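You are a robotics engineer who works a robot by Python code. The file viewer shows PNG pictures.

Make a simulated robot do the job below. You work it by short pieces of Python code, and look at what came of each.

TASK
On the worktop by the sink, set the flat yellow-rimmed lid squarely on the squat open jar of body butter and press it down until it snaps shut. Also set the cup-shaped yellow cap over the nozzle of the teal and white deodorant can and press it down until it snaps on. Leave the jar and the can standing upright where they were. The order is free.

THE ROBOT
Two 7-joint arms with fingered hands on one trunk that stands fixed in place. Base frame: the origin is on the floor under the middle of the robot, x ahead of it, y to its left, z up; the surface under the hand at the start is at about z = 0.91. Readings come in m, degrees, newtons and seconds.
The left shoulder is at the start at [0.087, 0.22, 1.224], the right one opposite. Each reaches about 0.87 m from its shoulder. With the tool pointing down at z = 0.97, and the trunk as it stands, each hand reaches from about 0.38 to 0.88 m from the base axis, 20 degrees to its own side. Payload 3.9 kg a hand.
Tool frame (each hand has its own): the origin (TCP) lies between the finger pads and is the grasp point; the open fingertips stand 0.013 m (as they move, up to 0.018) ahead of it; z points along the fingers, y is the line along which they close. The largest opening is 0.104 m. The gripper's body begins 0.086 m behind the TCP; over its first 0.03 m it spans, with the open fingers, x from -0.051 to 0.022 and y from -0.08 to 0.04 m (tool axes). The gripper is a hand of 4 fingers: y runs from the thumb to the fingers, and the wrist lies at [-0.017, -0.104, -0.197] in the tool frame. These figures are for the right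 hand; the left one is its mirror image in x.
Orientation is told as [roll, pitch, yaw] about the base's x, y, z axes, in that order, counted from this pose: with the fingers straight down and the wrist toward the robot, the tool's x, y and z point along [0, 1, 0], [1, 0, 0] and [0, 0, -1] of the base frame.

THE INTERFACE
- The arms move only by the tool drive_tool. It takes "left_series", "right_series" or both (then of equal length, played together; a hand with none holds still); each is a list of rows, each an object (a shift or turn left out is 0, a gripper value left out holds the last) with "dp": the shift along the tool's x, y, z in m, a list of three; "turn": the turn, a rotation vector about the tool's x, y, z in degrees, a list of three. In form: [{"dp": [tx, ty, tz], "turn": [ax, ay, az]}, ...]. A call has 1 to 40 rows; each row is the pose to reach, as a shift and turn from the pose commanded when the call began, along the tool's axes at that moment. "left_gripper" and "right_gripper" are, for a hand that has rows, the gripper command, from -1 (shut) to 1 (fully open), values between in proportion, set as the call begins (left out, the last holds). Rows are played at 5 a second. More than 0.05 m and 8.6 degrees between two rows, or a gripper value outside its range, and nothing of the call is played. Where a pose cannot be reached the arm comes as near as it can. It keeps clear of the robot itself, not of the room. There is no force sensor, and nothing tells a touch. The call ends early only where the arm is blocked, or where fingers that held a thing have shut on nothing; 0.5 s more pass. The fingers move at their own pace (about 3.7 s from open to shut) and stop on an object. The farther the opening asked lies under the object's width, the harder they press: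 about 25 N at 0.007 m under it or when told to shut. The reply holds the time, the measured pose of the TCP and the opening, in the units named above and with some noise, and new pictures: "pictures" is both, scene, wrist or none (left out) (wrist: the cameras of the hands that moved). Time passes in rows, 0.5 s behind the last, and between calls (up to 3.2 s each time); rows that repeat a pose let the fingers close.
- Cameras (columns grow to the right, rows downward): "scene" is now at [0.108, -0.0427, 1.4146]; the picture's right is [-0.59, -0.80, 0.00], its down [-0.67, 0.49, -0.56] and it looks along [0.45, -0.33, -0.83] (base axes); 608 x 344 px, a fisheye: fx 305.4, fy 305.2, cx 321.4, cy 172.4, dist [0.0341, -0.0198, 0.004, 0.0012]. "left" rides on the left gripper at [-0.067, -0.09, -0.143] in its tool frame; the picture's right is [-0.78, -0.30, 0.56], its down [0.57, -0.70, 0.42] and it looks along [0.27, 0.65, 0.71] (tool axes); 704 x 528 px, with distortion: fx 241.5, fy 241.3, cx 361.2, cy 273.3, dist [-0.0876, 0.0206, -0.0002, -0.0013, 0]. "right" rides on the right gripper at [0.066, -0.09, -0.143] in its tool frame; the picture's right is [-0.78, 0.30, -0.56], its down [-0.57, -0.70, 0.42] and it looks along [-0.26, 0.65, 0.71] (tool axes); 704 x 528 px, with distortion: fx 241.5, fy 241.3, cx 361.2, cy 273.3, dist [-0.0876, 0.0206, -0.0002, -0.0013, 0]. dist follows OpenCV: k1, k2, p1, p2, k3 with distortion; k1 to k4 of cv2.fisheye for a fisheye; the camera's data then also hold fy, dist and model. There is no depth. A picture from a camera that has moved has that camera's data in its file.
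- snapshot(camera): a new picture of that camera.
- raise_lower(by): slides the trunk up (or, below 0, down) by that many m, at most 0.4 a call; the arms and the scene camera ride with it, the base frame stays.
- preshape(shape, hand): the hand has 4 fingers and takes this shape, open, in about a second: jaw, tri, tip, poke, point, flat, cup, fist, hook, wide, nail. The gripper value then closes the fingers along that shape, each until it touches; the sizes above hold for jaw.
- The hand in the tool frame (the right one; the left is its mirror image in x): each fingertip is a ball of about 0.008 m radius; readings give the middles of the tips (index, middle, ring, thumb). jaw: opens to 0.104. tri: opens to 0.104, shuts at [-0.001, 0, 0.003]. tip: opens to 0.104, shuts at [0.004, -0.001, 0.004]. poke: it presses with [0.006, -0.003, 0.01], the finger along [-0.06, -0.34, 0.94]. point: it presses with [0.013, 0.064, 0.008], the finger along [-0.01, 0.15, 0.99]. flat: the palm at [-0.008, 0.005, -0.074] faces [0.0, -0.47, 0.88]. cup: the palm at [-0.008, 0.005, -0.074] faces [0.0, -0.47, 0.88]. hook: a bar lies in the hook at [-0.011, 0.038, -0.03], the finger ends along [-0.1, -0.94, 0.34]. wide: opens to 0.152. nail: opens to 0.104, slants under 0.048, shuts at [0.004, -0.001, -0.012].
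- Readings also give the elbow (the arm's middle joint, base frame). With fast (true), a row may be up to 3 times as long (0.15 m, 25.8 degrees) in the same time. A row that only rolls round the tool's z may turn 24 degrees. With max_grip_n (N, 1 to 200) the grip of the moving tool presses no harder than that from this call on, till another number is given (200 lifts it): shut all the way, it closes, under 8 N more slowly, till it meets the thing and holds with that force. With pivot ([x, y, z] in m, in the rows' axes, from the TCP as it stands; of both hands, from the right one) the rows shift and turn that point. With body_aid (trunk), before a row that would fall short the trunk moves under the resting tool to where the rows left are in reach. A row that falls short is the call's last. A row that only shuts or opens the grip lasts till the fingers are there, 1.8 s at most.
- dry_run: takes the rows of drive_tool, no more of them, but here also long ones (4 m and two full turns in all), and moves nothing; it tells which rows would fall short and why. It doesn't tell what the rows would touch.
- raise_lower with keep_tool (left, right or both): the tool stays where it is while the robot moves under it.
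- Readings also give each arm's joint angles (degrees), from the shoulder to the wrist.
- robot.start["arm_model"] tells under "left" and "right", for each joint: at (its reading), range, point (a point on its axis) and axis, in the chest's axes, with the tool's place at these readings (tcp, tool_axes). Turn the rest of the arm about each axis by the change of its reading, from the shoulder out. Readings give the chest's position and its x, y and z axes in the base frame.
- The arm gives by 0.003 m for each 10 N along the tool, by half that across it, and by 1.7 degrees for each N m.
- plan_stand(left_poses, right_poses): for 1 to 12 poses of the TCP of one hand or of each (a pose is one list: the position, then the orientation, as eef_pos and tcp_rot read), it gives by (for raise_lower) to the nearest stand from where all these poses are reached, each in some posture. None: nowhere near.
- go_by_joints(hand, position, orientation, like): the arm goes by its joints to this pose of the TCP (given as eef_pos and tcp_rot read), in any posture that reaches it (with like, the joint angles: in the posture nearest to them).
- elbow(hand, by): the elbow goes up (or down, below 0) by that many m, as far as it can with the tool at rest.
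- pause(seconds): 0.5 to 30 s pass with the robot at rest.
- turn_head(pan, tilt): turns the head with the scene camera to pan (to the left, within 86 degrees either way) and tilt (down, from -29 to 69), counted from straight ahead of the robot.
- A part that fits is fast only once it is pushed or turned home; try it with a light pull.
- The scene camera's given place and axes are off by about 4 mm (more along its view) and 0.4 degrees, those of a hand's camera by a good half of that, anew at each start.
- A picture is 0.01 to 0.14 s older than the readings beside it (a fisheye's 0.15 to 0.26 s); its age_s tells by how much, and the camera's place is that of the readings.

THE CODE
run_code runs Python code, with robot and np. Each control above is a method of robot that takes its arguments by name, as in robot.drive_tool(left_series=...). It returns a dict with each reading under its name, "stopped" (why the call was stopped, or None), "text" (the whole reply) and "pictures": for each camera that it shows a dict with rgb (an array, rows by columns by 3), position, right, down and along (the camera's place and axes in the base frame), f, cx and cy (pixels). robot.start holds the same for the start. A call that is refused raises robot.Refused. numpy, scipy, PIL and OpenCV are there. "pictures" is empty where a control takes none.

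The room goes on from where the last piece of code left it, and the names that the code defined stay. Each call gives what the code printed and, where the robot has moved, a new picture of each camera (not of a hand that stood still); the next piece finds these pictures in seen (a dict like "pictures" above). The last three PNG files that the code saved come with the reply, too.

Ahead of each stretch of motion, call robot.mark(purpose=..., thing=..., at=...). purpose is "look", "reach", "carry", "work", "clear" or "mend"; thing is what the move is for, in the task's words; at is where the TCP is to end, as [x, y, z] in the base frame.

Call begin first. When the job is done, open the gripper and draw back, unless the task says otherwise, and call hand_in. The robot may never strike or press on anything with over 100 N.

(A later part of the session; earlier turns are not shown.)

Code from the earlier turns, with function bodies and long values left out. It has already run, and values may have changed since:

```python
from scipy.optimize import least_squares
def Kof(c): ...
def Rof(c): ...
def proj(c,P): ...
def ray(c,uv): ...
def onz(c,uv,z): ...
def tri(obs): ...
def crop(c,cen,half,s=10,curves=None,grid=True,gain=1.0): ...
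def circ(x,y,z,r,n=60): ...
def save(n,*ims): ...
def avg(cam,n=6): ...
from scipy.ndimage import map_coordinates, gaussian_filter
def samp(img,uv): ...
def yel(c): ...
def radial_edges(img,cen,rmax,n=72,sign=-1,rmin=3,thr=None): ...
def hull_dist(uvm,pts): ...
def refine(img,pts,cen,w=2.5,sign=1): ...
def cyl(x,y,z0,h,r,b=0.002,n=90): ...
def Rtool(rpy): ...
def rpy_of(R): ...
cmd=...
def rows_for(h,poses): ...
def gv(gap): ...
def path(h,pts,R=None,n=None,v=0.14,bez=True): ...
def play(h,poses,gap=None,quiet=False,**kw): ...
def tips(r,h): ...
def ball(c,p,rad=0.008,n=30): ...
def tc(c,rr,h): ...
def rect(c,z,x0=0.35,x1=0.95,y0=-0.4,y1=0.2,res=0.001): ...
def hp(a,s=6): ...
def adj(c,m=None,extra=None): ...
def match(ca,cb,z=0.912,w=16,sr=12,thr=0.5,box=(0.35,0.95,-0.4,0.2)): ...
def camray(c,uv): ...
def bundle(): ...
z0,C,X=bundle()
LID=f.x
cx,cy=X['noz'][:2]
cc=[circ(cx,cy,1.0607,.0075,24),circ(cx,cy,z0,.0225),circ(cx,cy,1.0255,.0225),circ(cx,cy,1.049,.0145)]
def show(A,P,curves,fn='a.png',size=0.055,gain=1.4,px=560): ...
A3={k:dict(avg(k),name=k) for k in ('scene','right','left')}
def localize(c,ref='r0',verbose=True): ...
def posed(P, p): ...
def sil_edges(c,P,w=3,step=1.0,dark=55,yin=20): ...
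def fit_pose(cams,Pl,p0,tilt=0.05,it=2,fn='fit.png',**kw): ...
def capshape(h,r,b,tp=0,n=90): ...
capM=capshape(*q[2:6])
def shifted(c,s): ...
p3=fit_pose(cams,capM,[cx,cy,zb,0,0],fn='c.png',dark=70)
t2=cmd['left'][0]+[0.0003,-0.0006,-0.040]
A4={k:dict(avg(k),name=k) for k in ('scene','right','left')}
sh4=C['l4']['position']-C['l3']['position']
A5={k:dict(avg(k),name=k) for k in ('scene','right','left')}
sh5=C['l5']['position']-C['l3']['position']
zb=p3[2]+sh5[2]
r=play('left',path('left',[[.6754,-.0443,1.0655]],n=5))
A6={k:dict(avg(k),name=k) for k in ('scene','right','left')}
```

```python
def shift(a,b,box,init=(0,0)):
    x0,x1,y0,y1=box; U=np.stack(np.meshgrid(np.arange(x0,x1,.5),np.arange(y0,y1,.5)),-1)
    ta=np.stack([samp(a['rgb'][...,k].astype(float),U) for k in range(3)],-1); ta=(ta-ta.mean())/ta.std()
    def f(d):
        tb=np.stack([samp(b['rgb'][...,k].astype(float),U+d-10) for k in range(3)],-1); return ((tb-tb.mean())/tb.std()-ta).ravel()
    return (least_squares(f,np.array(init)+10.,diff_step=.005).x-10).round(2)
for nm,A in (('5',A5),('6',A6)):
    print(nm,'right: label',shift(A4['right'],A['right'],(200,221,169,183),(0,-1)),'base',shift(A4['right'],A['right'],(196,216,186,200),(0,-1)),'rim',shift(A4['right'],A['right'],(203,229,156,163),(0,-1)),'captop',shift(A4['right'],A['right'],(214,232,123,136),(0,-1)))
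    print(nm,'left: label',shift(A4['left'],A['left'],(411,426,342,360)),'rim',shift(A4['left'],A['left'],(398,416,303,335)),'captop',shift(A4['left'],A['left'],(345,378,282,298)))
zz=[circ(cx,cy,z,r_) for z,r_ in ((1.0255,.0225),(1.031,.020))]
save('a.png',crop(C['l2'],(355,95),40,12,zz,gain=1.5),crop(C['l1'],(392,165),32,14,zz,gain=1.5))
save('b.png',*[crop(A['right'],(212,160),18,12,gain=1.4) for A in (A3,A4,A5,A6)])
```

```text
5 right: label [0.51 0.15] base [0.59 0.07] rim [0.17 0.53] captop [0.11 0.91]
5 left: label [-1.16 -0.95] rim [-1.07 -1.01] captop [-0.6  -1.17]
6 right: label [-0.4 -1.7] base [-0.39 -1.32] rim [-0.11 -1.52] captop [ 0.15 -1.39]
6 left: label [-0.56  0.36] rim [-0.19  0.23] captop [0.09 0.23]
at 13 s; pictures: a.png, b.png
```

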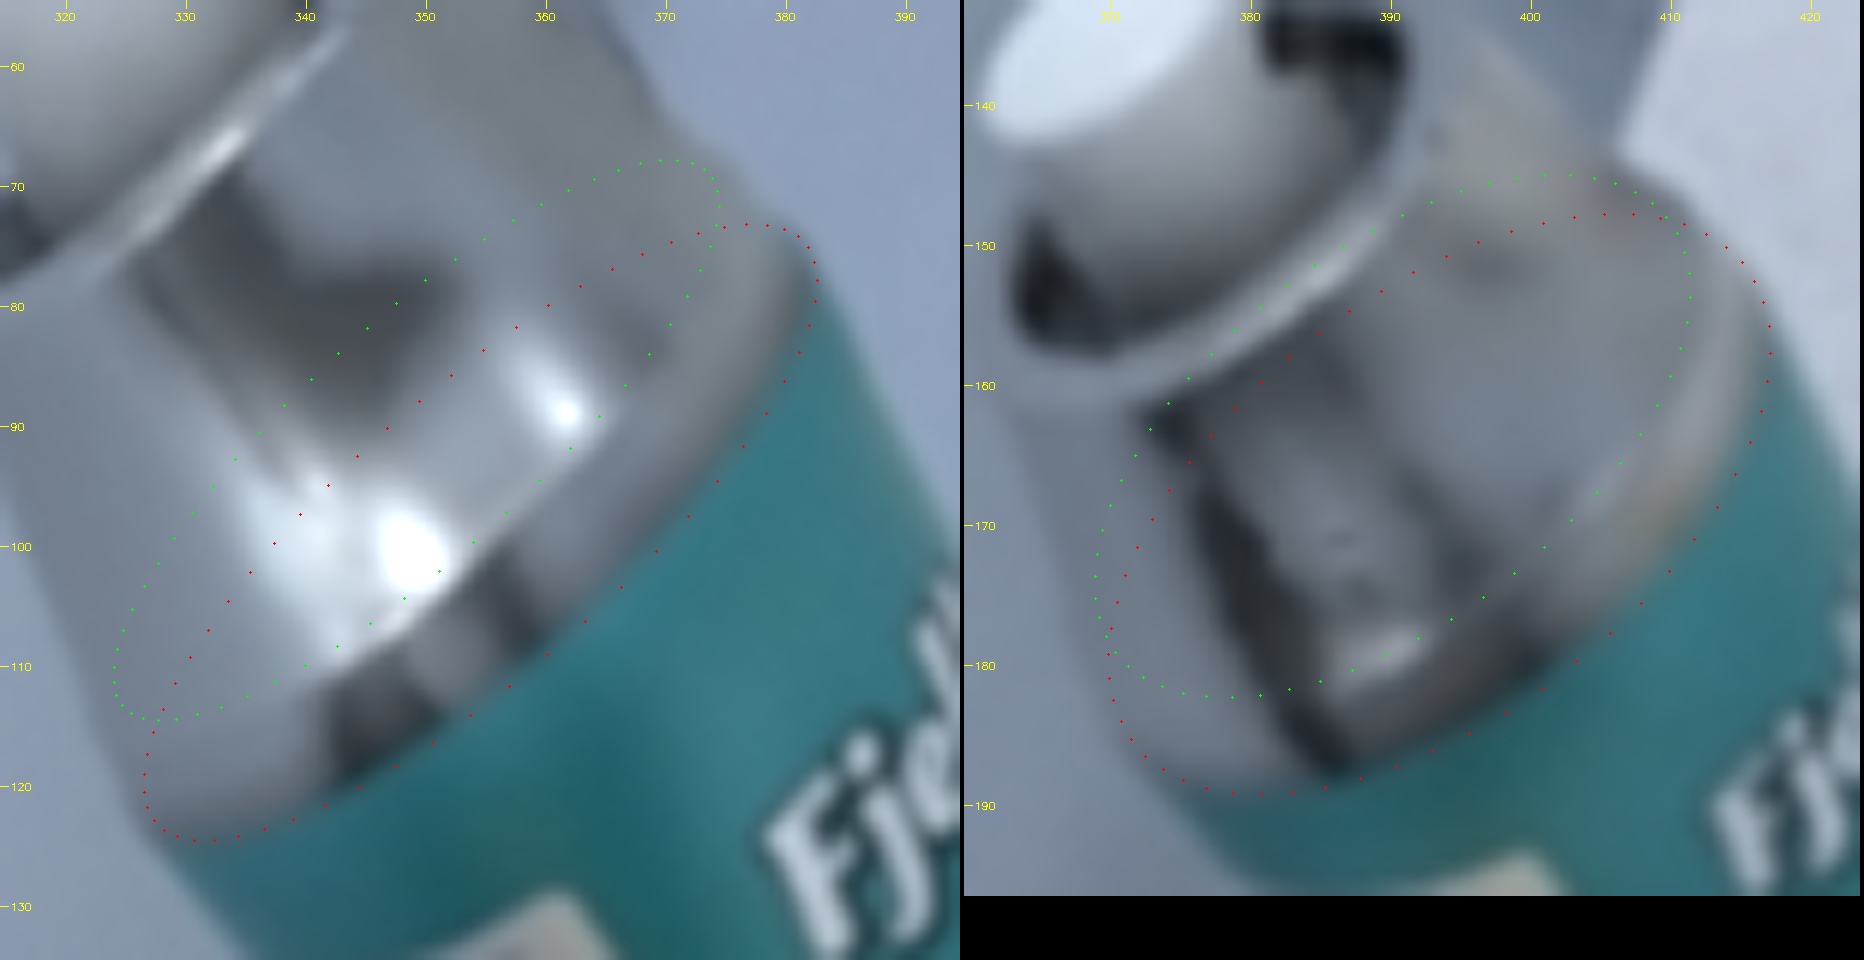

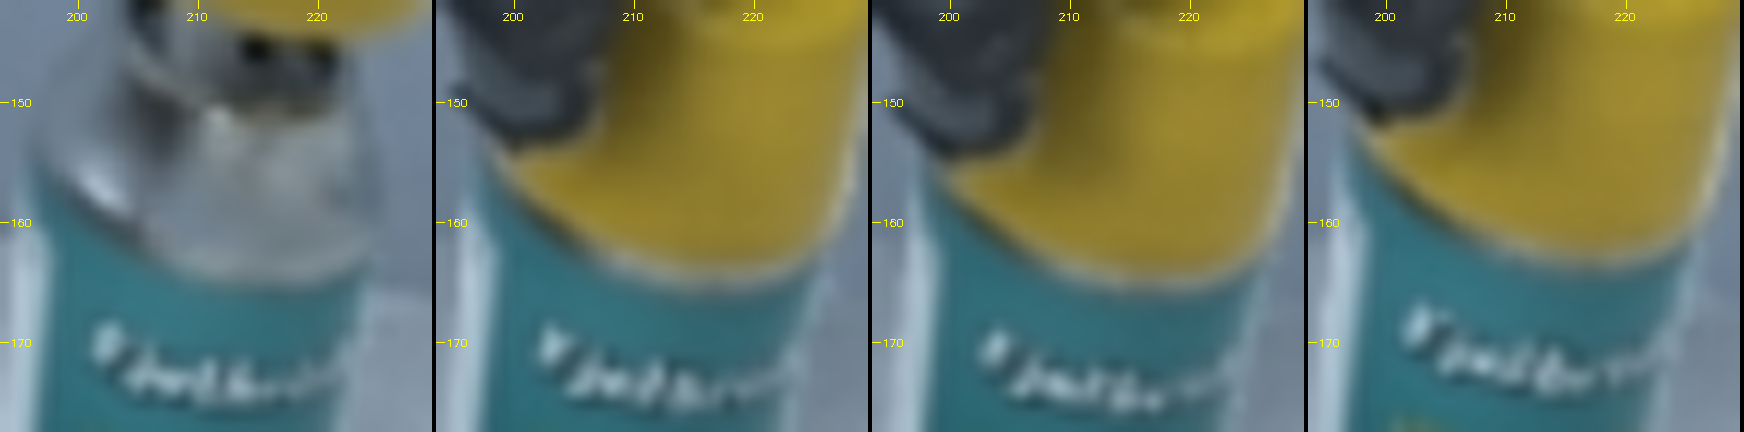

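```python
def band(c,r_=.0225,zs=np.arange(1.015,1.045,.0002),az=(-5,25)):
    a0=np.arctan2(c['position'][1]-cy,c['position'][0]-cx); I=[]
    for a in np.radians(np.linspace(*az,9))+a0:
        uv=proj(c,np.c_[np.full(len(zs),cx+r_*np.cos(a)),np.full(len(zs),cy+r_*np.sin(a)),zs])
        I.append(np.stack([samp(c['rgb'][...,k].astype(float),uv) for k in range(3)],-1))
    return zs,np.mean(I,0)
import matplotlib
```

```text
Traceback (most recent call last):
  File "code20", line 8, in <module>
    import matplotlib
ModuleNotFoundError: No module named 'matplotlib'
at 13 s; pictures: none, as the robot has not moved
```

```python
for nm,A,dz in (('4',A4,0),('5',A5,0),('6',A6,.0034)):
    for k in ('right','left','scene'):
        zs,I=band(adj(A[k]),zs=np.arange(1.019,1.041,.0002)+dz)
        T=I[:8].mean(0); Y=I[-8:].mean(0)
        w=np.linalg.solve(np.c_[T,Y,np.ones(3)],I.T).T
        print(nm,k,'teal edge',(zs[0]+w[:,0].sum()*.0002).round(4),'yellow edge',(zs[-1]-w[:,1].sum()*.0002).round(4))
zs,I=band(C['l2'],zs=np.arange(1.022,1.036,.0005),az=(-22,-16)); print(np.c_[zs*1000,I].round(0))
zs,I=band(adj(A6['right']),zs=np.arange(1.022,1.042,.001),az=(5,20)); print(np.c_[zs*1000,I].round(0))
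```

```text
4 right teal edge 1.0267 yellow edge 1.0317
4 left teal edge 1.0275 yellow edge 1.0324
4 scene teal edge 1.027 yellow edge 1.0314
5 right teal edge 1.025 yellow edge 1.0285
5 left teal edge 1.0242 yellow edge 1.0282
5 scene teal edge 1.0263 yellow edge 1.0246
6 right teal edge 1.03 yellow edge 1.0341
6 left teal edge 1.0316 yellow edge 1.0356
6 scene teal edge 1.0306 yellow edge 1.0334
[[1022.   25.   65.   71.]
 [1022.   26.   65.   72.]
 [1023.   26.   66.   73.]
 [1023.   26.   67.   74.]
 [1024.   28.   68.   75.]
 [1024.   29.   68.   76.]
 [1025.   32.   67.   75.]
 [1025.   33.   61.   68.]
 [1026.   31.   51.   56.]
 [1026.   32.   43.   48.]
 [1027.   37.   44.   48.]
 [1027.   42.   47.   51.]
 [1028.   46.   50.   54.]
 [1028.   49.   54.   58.]
 [1029.   53.   58.   62.]
 [1029.   56.   61.   66.]
 [1030.   61.   67.   72.]
 [1030.   79.   85.   92.]
 [1031.  107.  114.  122.]
 [1031.  125.  133.  142.]
 [1032.  129.  138.  147.]
 [1032.  130.  139.  149.]
 [1033.  129.  138.  147.]
 [1033.  128.  137.  146.]
 [1034.  129.  138.  147.]
 [1034.  131.  140.  149.]
 [1035.  134.  143.  151.]
 [1035.  136.  146.  154.]
 [1036.  138.  147.  156.]]
[[1022.   37.   78.   86.]
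 [1023.   37.   77.   86.]
 [1024.   37.   77.   85.]
 [1025.   38.   77.   84.]
 [1026.   40.   76.   84.]
 [1027.   43.   76.   83.]
 [1028.   47.   76.   82.]
 [1029.   54.   78.   82.]
 [1030.   63.   81.   82.]
 [1031.   73.   86.   81.]
 [1032.   83.   90.   79.]
 [1033.   92.   93.   74.]
 [1034.   98.   95.   67.]
 [1035.  101.   94.   58.]
 [1036.  103.   93.   49.]
 [1037.  104.   93.   42.]
 [1038.  105.   93.   38.]
 [1039.  106.   93.   36.]
 [1040.  107.   93.   35.]
 [1041.  107.   93.   34.]
 [1042.  107.   93.   34.]]
at 13 s; pictures: none, as the robot has not moved
```

```python
robot.mark(purpose='carry',thing='teal and white deodorant can',at=[0.6756,-0.044,1.061])
r=play('left',path('left',[[.6754,-.0443,1.0605]],n=3),quiet=True)
robot.mark(purpose='clear',thing='cup-shaped yellow cap',at=[0.54,0.17,1.09])
r=play('left',[tuple(cmd['left'])],gap=0.075)
ps=path('left',[[.6754,-.0443,1.13],[.66,0.0,1.15],[.54,.17,1.09]],v=0.14)
n=len(ps); ps=[(p,Rtool([0,0,-35*(lambda t:3*t*t-2*t**3)(np.clip((i+1-3)/(n-3),0,1))])) for i,(p,_) in enumerate(ps)]
print([p.round(3).tolist() for p,_ in ps]); d=robot.dry_run(left_series=rows_for('left',ps)); print(d['text'])
if 'every row' in d['text'] and r['left_finger_gap']>0.068:
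    r=play('left',ps)
    A7={k:dict(avg(k),name=k) for k in ('scene','right','left')}
    show(A7,[cx,cy,1.0],[circ(cx,cy,1.030,.0232),circ(cx,cy,1.072,.022),cc[1]],size=0.1)
```

```text
t 14.3 cmd [ 0.6754 -0.0443  1.0605] meas [0.6747, -0.0444, 1.0613] d(mm) [-0.7 -0.1  0.8] [0.0, 0.0, 0.0] gap 0.0366
t 15.7 cmd [ 0.6754 -0.0443  1.0605] meas [0.6745, -0.0446, 1.0617] d(mm) [-0.9 -0.3  1.2] [0.0, 0.0, 0.0] gap 0.0766
  tips [[-0.0113, 0.045, 0.0042], [0.0109, 0.0451, 0.0043], [0.0311, -0.007, -0.0546], [0.0004, -0.0476, 0.0033]] 
  q [72.4, 22.7, -55.3, 82.0, 38.9, -86.9, 64.4] elbow [0.3698, 0.2433, 1.1631] chest [-0.0001, -0.0002, 1.2146]
[[0.675, -0.044, 1.067], [0.674, -0.042, 1.086], [0.668, -0.029, 1.11], [0.653, -0.001, 1.124], [0.632, 0.033, 1.125], [0.611, 0.067, 1.12], [0.589, 0.099, 1.113], [0.57, 0.127, 1.104], [0.554, 0.15, 1.097], [0.544, 0.165, 1.092], [0.54, 0.17, 1.09]]
every row is in reach
left fingertips at the last pose, as now bent (base frame): [[0.571, 0.135, 1.087], [0.583, 0.153, 1.087], [0.552, 0.199, 1.146], [0.502, 0.197, 1.088]]
t 18.3 cmd [0.54 0.17 1.09] meas [0.5422, 0.1689, 1.0928] d(mm) [ 2.2 -1.1  2.8] [0.2, -0.3, -34.8] gap 0.0769
  tips [[-0.0113, 0.045, 0.0042], [0.0109, 0.0451, 0.0043], [0.0307, -0.0066, -0.0542], [0.0004, -0.0476, 0.0033]] 
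  q [36.7, 62.3, -19.7, 126.6, 69.3, -80.7, 21.7] elbow [0.2293, 0.4577, 1.1327] chest [0.0001, 0.0012, 1.2154]
at 18 s; pictures: scene, left, a.png
```

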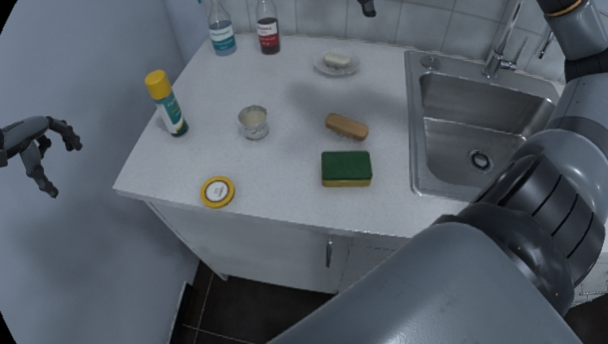

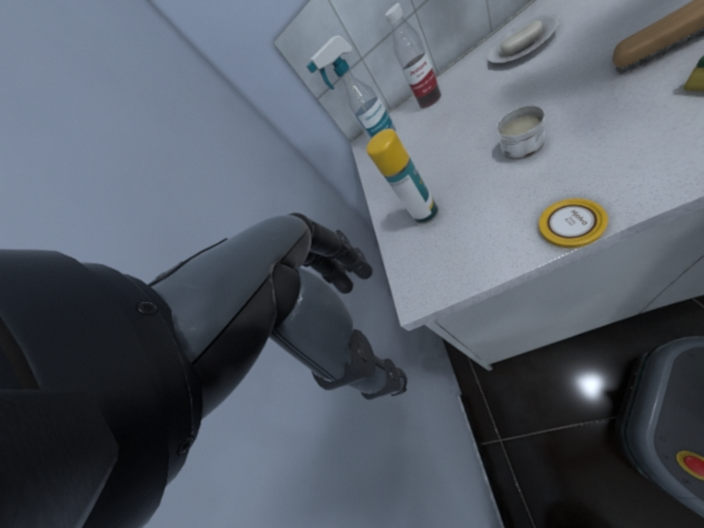

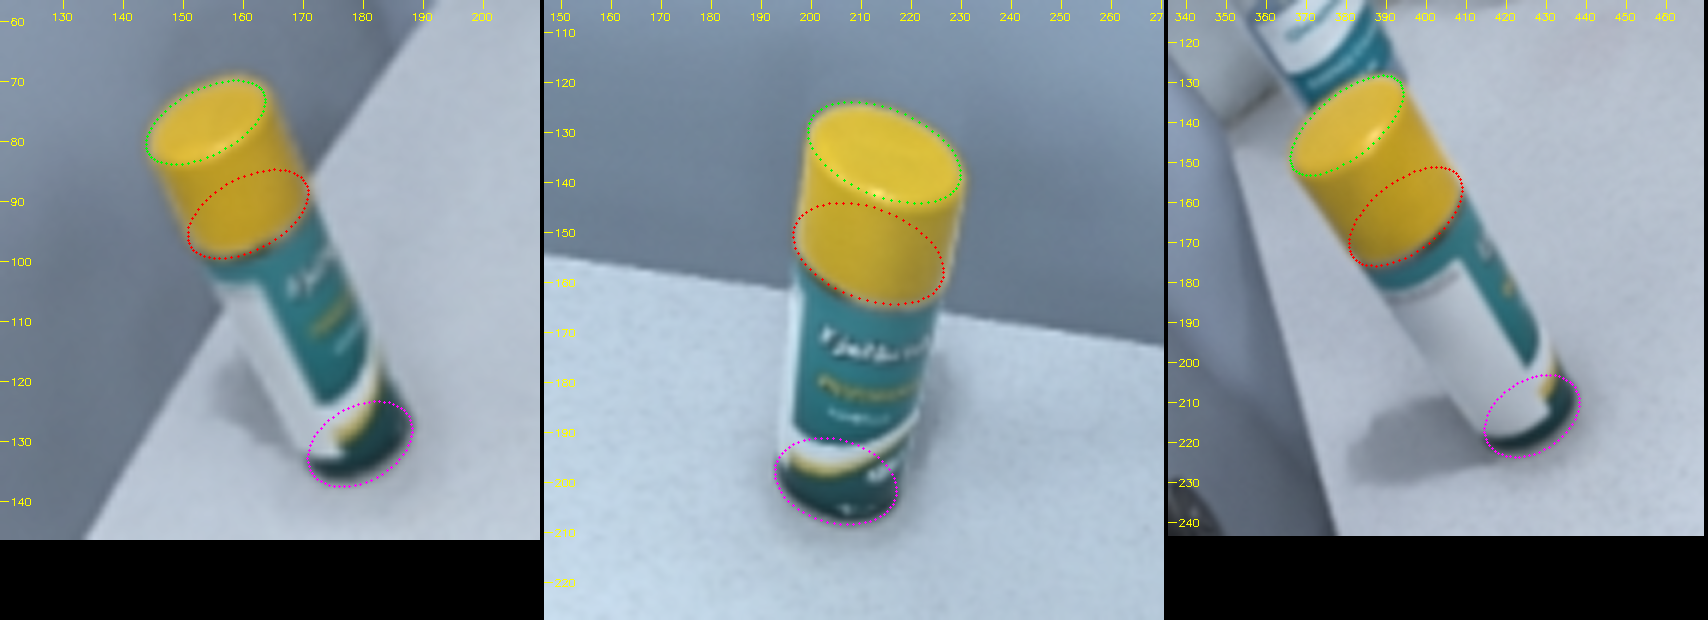

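```python
C['l7']=localize(A7['left'])
print(tri([(C['s0'],(252,114.8)),(C['r0'],(235.7,269.7)),(C['l7'],(520.5,121))]))
J=tri([(C['s0'],(252,114.8)),(C['r0'],(235.7,269.7)),(C['l7'],(520.5,121))])[0]
jc=[circ(*J,.032),circ(J[0],J[1],z0,.032)]
def showC(keys,P,curves,fn,size=.05,px=480,gain=1.4):
    ims=[]
    for k in keys:
        c=C[k] if isinstance(k,str) else k; uv=proj(c,P)[0]; half=min(110,int(np.ptp(proj(c,ball(c,np.array(P,float),size)),axis=0).max()/2))
        uv[0]=min(uv[0],c['rgb'].shape[1]-half*.6)
        ims.append(crop(c,uv,half,max(2,int(round(px/2/half))),curves,gain=gain))
    save(fn,*ims)
showC(['l1','l2','l3'],J-[0,0,.02],jc,'a.png',px=600)
showC(['s0','r0','l7'],J-[0,0,.02],jc,'b.png',px=600)
lc_=[circ(*LID[:2],z0,.0345),circ(*LID[:2],z0+.01,.0345)]
showC(['s0','r0','l7'],[*LID[:2],z0+.005],lc_,'c.png',px=600,gain=1.2)
```

```text
loc 236 dpos [-0.7  0.7  0.7] rot [-0.01  0.05 -0.09] 0.51
(array([ 0.55858983, -0.19288166,  0.95628754]), [array([0. , 0.5]), array([ 0.1, -0.1]), array([-0.2, -0.5])])
at 18 s; pictures: a.png, b.png, c.png
```

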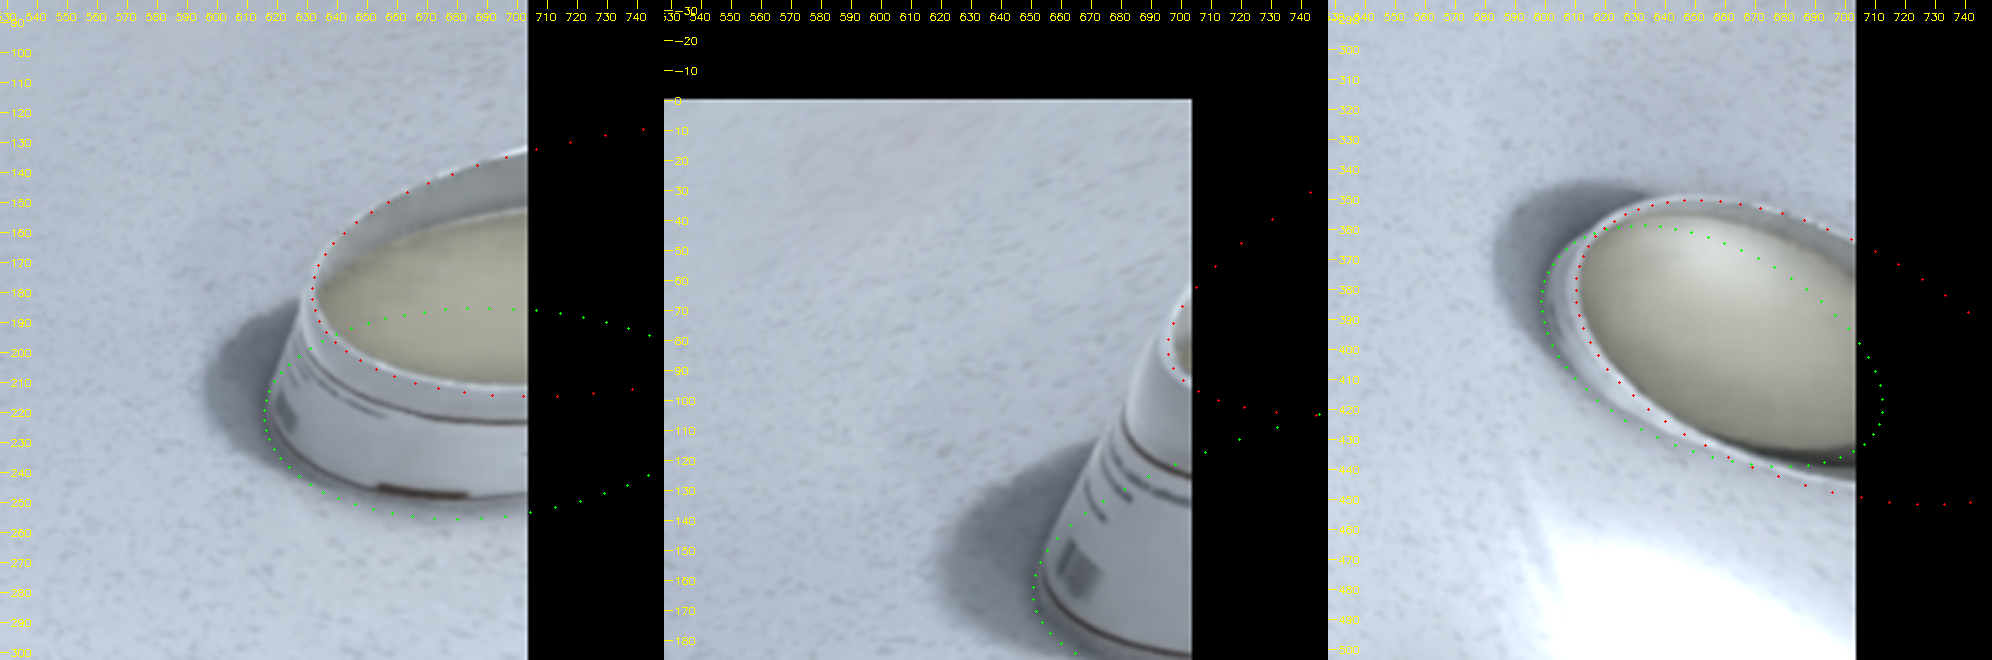

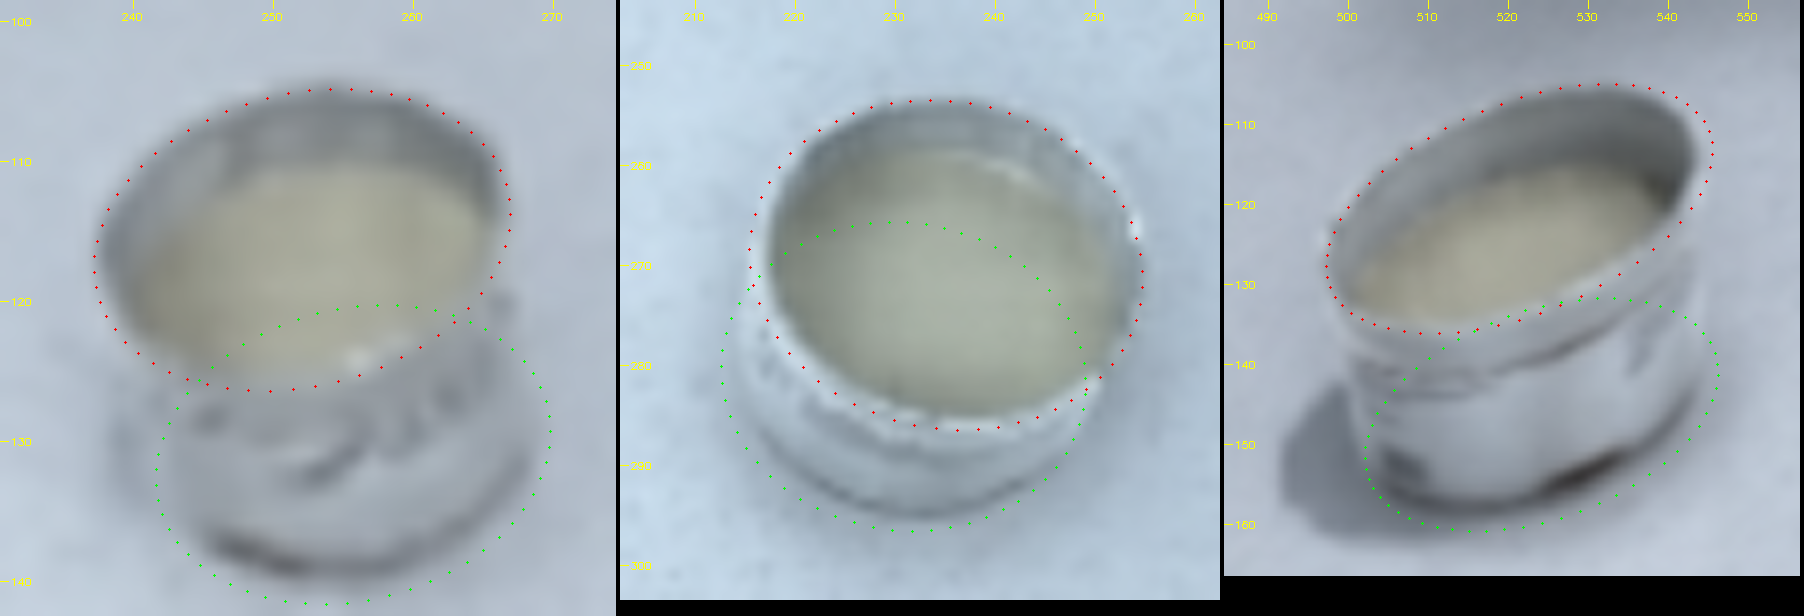

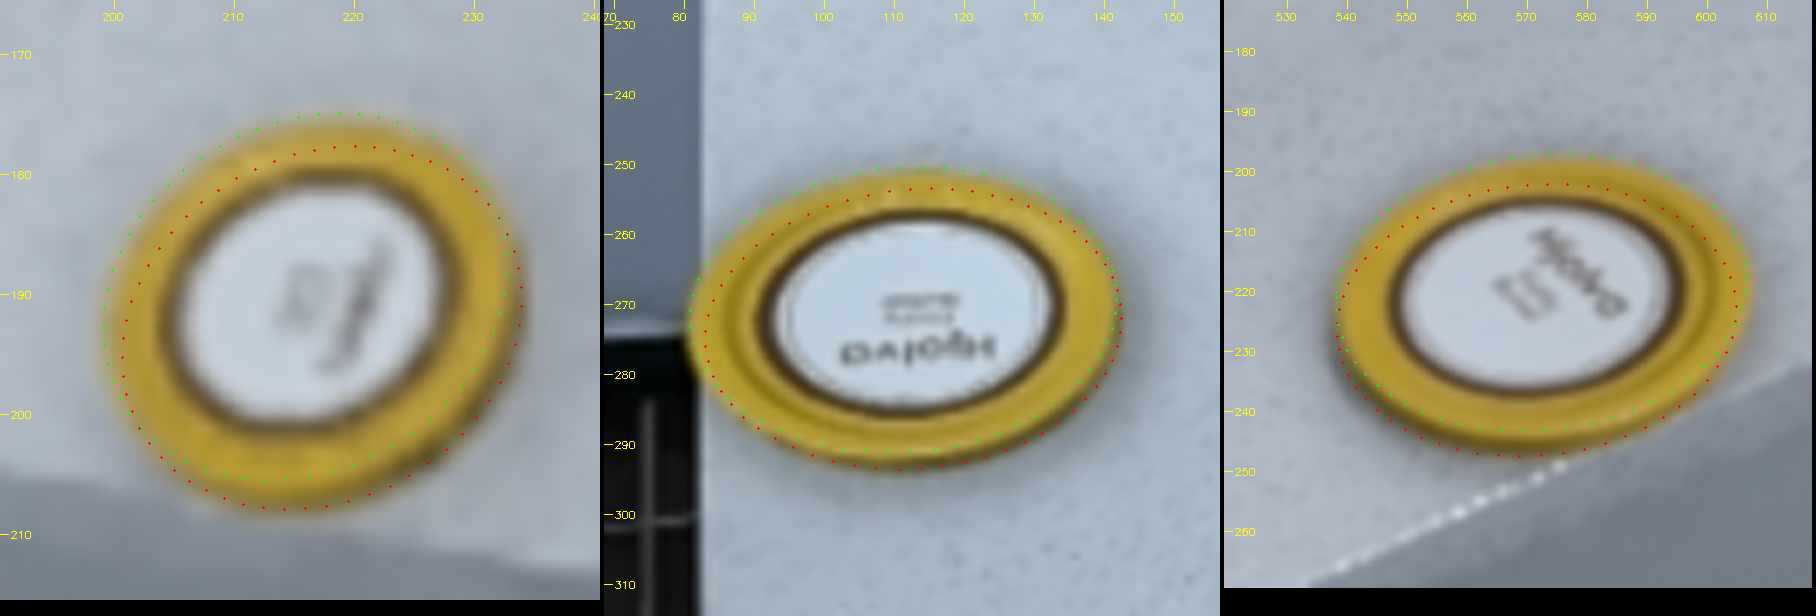

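```python
def circ_edges(c,P,sign,w=2.5,ming=2.0,chan=None,dark=0):
    q=proj(c,P); tg=np.roll(q,-1,0)-np.roll(q,1,0); n=np.c_[tg[:,1],-tg[:,0]]; n/=np.linalg.norm(n,axis=1,keepdims=True); n*=np.sign(((q-q.mean(0))*n).sum(1))[:,None]
    ss=np.arange(-w,w+.01,.1); U=q[:,None]+ss[None,:,None]*n[:,None]
    im=c['rgb'].astype(float); im=im.mean(2) if chan is None else im[...,chan]
    I=samp(gaussian_filter(im,.4),U); g=np.gradient(I,axis=1)*sign*10; out=[]
    for i in range(len(q)):
        if U[i].min()<1 or U[i,:,0].max()>im.shape[1]-2 or U[i,:,1].max()>im.shape[0]-2 or I[i].min()<dark: continue
        j=g[i].argmax()
        if 1<j<len(ss)-2 and g[i,j]>ming: out.append(U[i,j])
    return np.array(out).reshape(-1,2)
def fit_circle(cams,p0,sign,prior=None,it=3,**kw):
    # p=[x,y,z,rx,ry,r]
    p=np.array(p0,float); p0=p.copy(); prior=np.array([1,1,1,1e-4,1e-4,1] if prior is None else prior)
    for _ in range(it):
        ed=[circ_edges(c,posed(circ(0,0,0,p[5],120),p),sign,**kw) for c in cams]
        def res(d): return [hull_dist(proj(c,posed(circ(0,0,0,d[5],180),d)),e) for c,e in zip(cams,ed) if len(e)]
        f=least_squares(lambda d:np.r_[np.concatenate(res(d-1))/.3,(d-1-p0)/prior],p+1,x_scale=[.001]*3+[.02]*2+[.001],diff_step=2e-5,loss='soft_l1'); p=f.x-1
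    print('circle',p[:3].round(4),'tilt',np.degrees(p[3:5]).round(1),'r',p[5].round(4),[len(e) for e in ed],[float(np.median(np.abs(x)).round(2)) for x in res(p)])
    return p
JR=fit_circle([C[k] for k in ('s0','r0','l1','l3','l4','l7')],[*J,0,0,.0308],+1)
LL=fit_circle([C[k] for k in ('s0','r0','l7')],[*LID[:2],z0+.007,0,0,.0215],-1)
LL=fit_circle([C[k] for k in ('s0','r0','l0','l1','l2','l7')],LL,-1,w=3)
LB=fit_circle([C[k] for k in ('r0','l0','l1','l2','l7')],LL+[0,0,0,0,0,.003],+1,chan=0)
cams=[C[k] for k in ('s0','r0','l0','l1','l2','l7')]
ed=[sil_edges(c,capshape(.008,.035,.001)+[*LL[:2],z0],dark=0,w=4) for c in cams]
f=least_squares(lambda d:np.concatenate([hull_dist(proj(c,capshape(d[2]-1,d[3]-1,.0015)+[d[0]-1,d[1]-1,z0]),e) for c,e in zip(cams,ed)])/.3,np.r_[LL[:2],.008,.035]+1,x_scale=.001,diff_step=2e-5,loss='cauchy'); print((f.x-1).round(4)); LIDq=f.x-1
lc_=[circ(*LL[:2],z0,LIDq[3]),circ(*LL[:2],z0+LIDq[2],LIDq[3]-.0015),circ(*LL[:3],LL[5])]
showC(['l1','l2','l7'],[*LID[:2],z0+.005],lc_,'c.png',px=660,gain=1.2)
save('a.png',crop(C['l2'],(610,420),70,8,gain=1.3))
```

```text
circle [ 0.56   -0.1931  0.9566] tilt [0. 0.] r 0.0307 [104, 120, 56, 77, 61, 119] [0.2, 0.2, 0.1, 0.19, 0.2, 0.2]
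circle [ 0.4635 -0.0514  0.9148] tilt [-0.  0.] r 0.0224 [120, 120, 120] [0.3, 0.1, 0.2]
circle [ 0.4635 -0.0514  0.9147] tilt [-0.  0.] r 0.0223 [120, 120, 71, 120, 67, 120] [0.3, 0.1, 0.2, 0.09, 0.1, 0.2]
circle [ 0.4635 -0.0514  0.9149] tilt [-0.  0.] r 0.0256 [120, 69, 103, 64, 120] [0.1, 0.1, 0.1, 0.2, 0.1]
[ 0.4634 -0.0514  0.009   0.0351]
at 18 s; pictures: a.png
```

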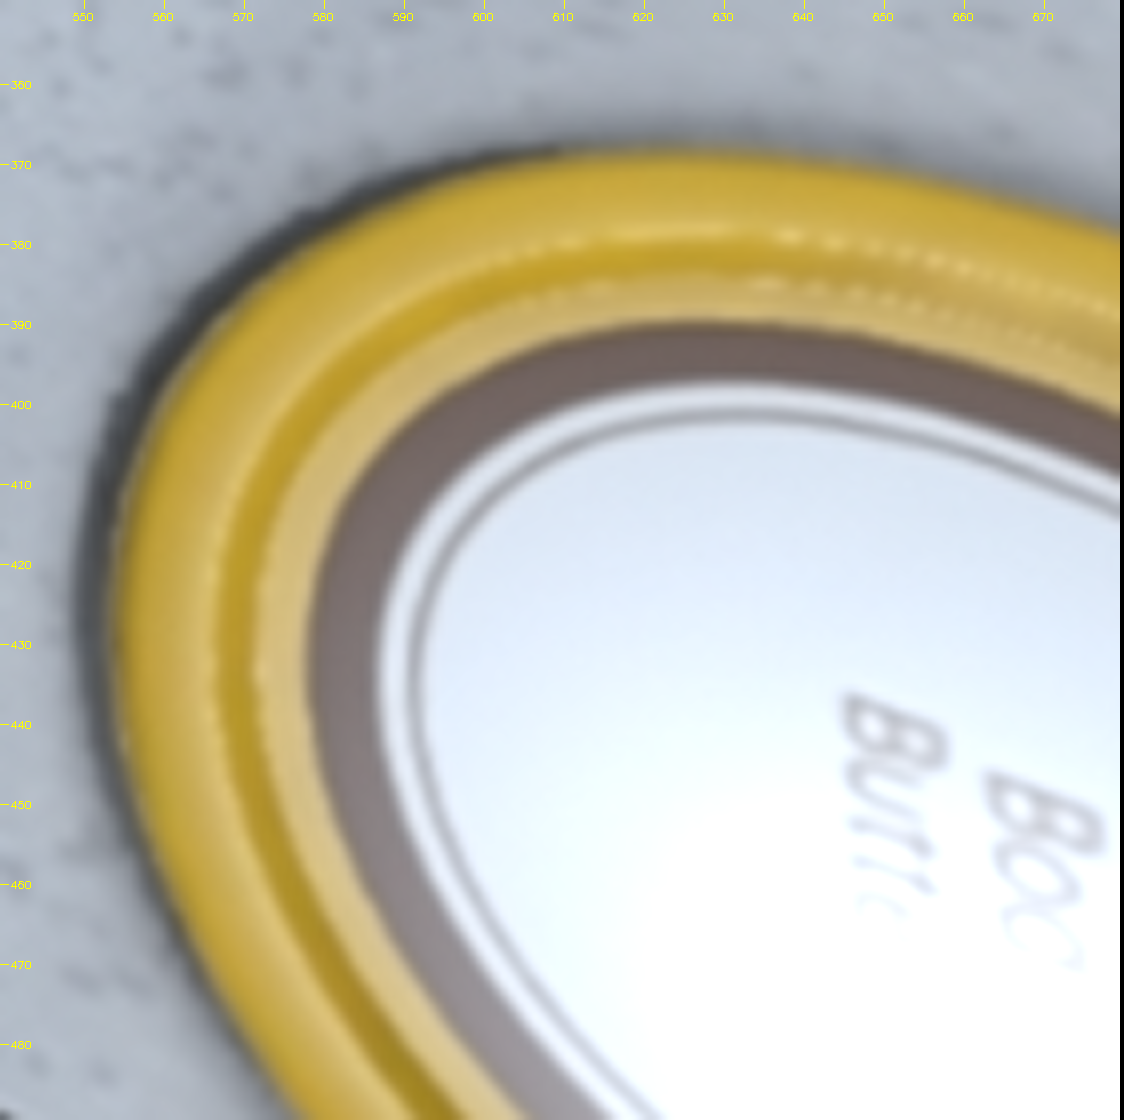

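```python
Rg=Rtool([0,-0.6,0])
ps=path('right',[[.4645,-.052,1.10],[.4645,-.0514,.95]],R=Rg,v=0.16)
d=robot.dry_run(right_series=rows_for('right',ps)); print(d['text'])
assert 'every row' in d['text']
robot.mark(purpose='reach',thing='flat yellow-rimmed lid',at=[0.4645,-0.0514,0.92])
robot.preshape(shape='tri',hand='right')
r=play('right',ps,gap=0.084); r8=r
A8={k:dict(avg(k),name=k) for k in ('scene','right','left')}
C['r8']=localize(A8['right']); C['l8']=localize(A8['left'])
T=tips(r,'right')
ims=[]
for c,h in ((adj(A8['scene']),40),(C['r8'],100),(C['l8'],70)):
    ims.append(crop(c,proj(c,[.4635,-.0514,.93])[0],h,int(320/h),lc_+[ball(c,T[i]) for i in (0,1,3)],gain=1.5))
save('a.png',*ims)
```

```text
every row is in reach
right fingertips at the last pose, as now bent (base frame): [[0.523, -0.039, 0.946], [0.524, -0.062, 0.945], [0.523, -0.086, 0.949], [0.404, -0.051, 0.947]]
t 22.6 cmd [ 0.4645 -0.0514  0.95  ] meas [0.4657, -0.0506, 0.9478] d(mm) [ 1.2  0.8 -2.2] [-0.2, -0.4, -0.1] gap 0.0842
  tips [[0.011, 0.0496, 0.0039], [-0.0107, 0.0499, 0.0042], [-0.0295, -0.0065, -0.0536], [-0.0004, -0.0501, 0.0031]] 
  q [52.5, 53.2, -53.9, 124.3, -141.2, 88.2, -106.6] elbow [0.2956, -0.4042, 1.1334] chest [0.0002, 0.0012, 1.2152]
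loc 79 dpos [ 0.7  1.9 -0.5] rot [-0.06  0.01 -0.08] 0.93
loc 154 dpos [-0.1  0.4  0.2] rot [-0.15  0.17 -0.  ] 0.54
at 23 s; pictures: scene, right, a.png
```

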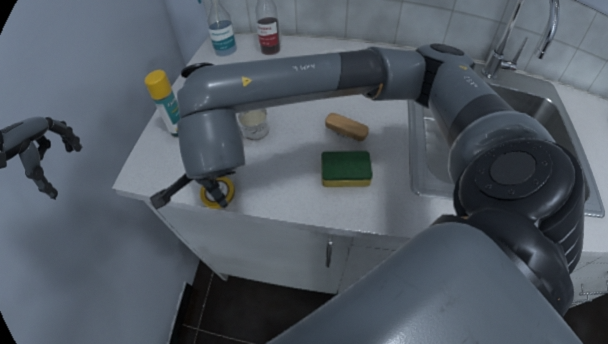

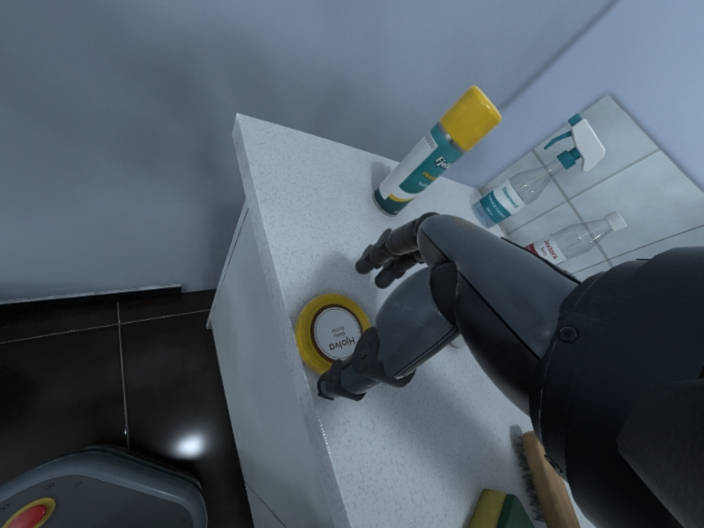

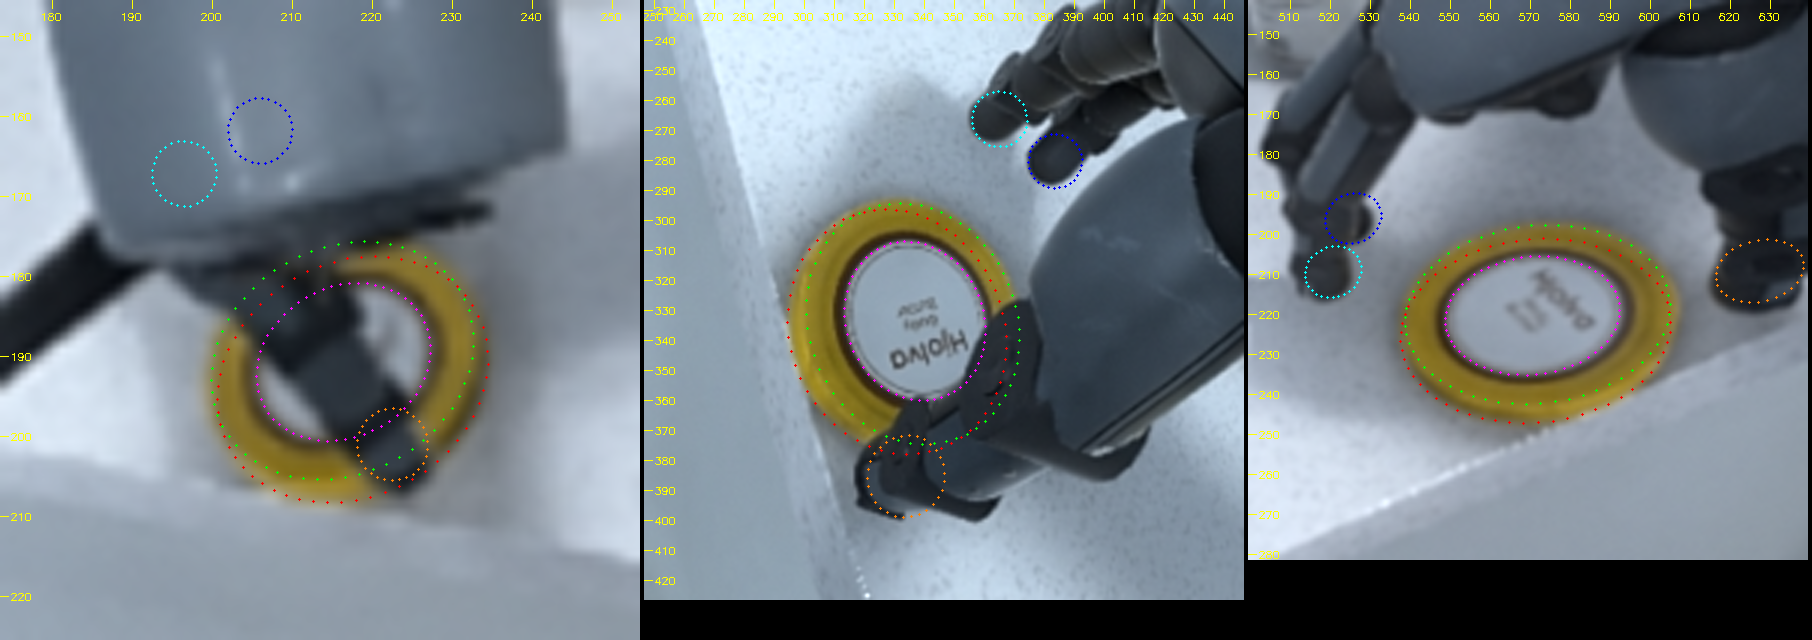

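```python
bl=lambda c:[ball(c,T[i]) for i in (0,1,3)]
save('a.png',crop(C['l8'],(522,200),25,12,bl(C['l8']),gain=2.2),crop(C['l8'],(626,203),25,12,bl(C['l8']),gain=2.2),crop(C['r8'],(375,270),25,12,bl(C['r8']),gain=2))
for nm,obs,ref in (('idx',[('r8',(363.3,266.3)),('l8',(519,210))],T[0]),('mid',[('r8',(382.5,280.7)),('l8',(524.7,196.7))],T[1])):
    p,e=tri([(C[v],uv) for v,uv in obs]); print(nm,p.round(4),((p-ref)*1000).round(1),e)
print(T.round(4))
save('b.png',crop(C['r8'],(440,150),75,7,gain=1.3))
```

```text
idx [ 0.5175 -0.0399  0.9414] [ 2.2 -0.2 -2.8] [array([ 0.8, -0.1]), array([0.1, 0.6])]
mid [ 0.5172 -0.0622  0.9412] [ 1.6 -0.8 -2.7] [array([ 0.3, -0. ]), array([0. , 0.2])]
[[ 0.5153 -0.0397  0.9442]
 [ 0.5156 -0.0614  0.944 ]
 [ 0.4588 -0.0799  1.0015]
 [ 0.4156 -0.0509  0.9444]]
at 23 s; pictures: a.png, b.png
```

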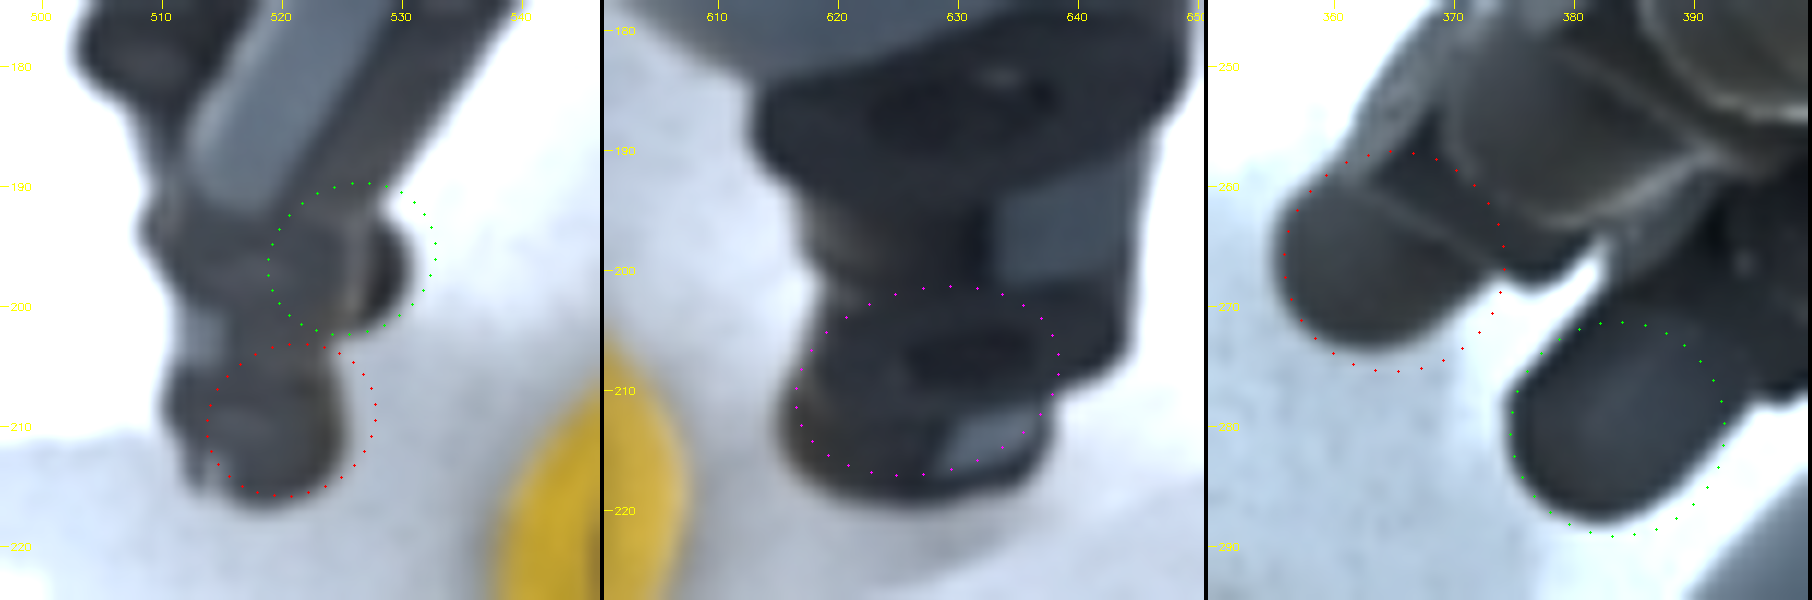

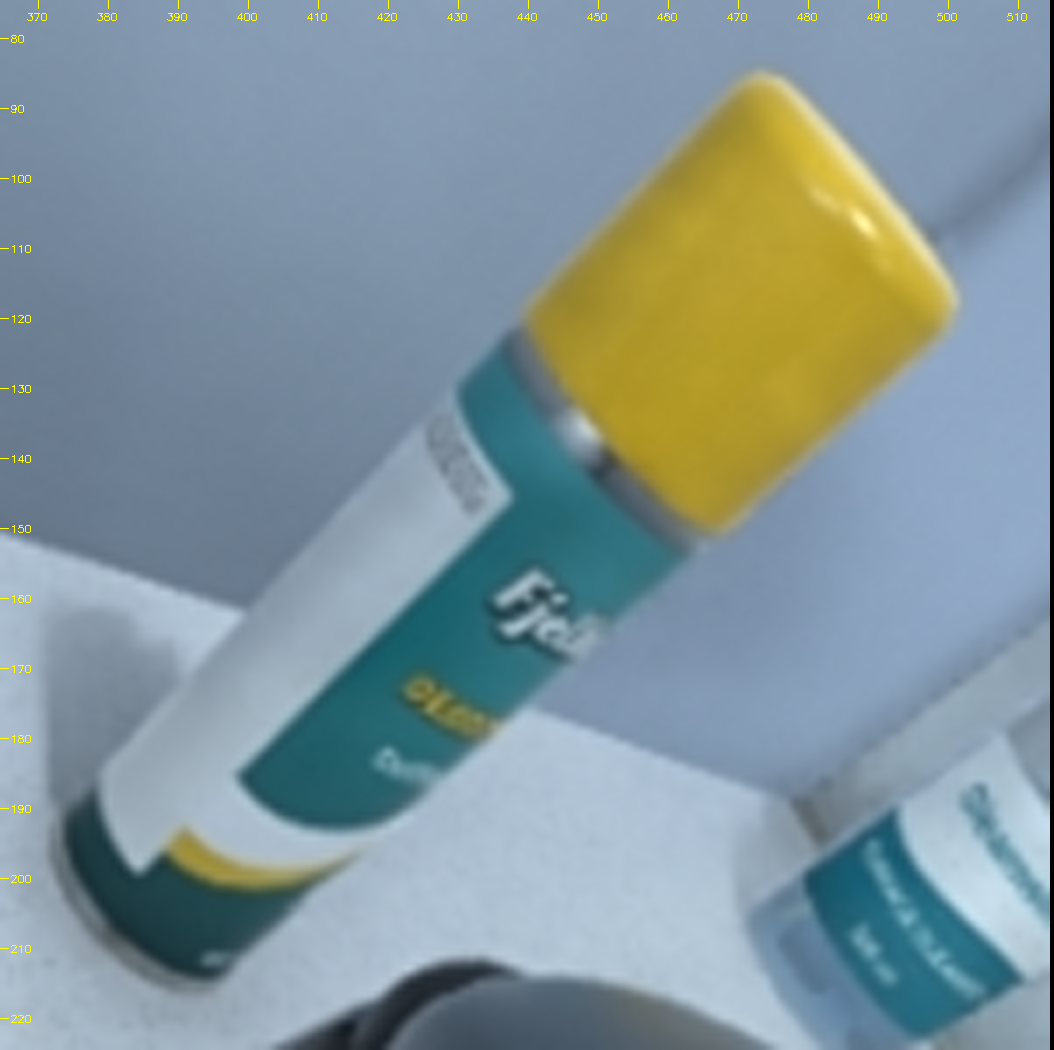

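```python
r=play('right',path('right',[[.462,-.0516,.94],[.462,-.0516,.922]],n=4)); r9=r
A9={k:dict(avg(k),name=k) for k in ('scene','right','left')}
C['r9']=localize(A9['right']); C['l9']=dict(C['l8'],rgb=A9['left']['rgb']); print(C['r9']['position']-C['r8']['position'])
T=tips(r,'right')
ims=[]
for c,h in ((adj(A9['scene']),30),(C['r9'],80),(C['l9'],64)):
    ims.append(crop(c,proj(c,[.4635,-.0514,.915])[0],h,int(320/h),[ball(c,T[i]) for i in (0,1,3)],gain=1.7))
save('a.png',*ims)
```

```text
t 23.7 cmd [ 0.462  -0.0516  0.922 ] meas [0.4631, -0.051, 0.922] d(mm) [1.1 0.6 0. ] [-0.2, -0.5, -0.1] gap 0.0841
  tips [[0.011, 0.0496, 0.0039], [-0.0107, 0.0499, 0.0042], [-0.0295, -0.0065, -0.0536], [-0.0004, -0.0501, 0.0031]] 
  q [50.7, 52.8, -56.5, 123.7, -144.6, 86.0, -105.4] elbow [0.2901, -0.407, 1.13] chest [0.0002, 0.0011, 1.2153]
loc 74 dpos [ 1.2  1.8 -0.2] rot [-0.07  0.   -0.05] 0.52
[-0.00245377 -0.00087117 -0.02526425]
at 24 s; pictures: scene, right, a.png
```

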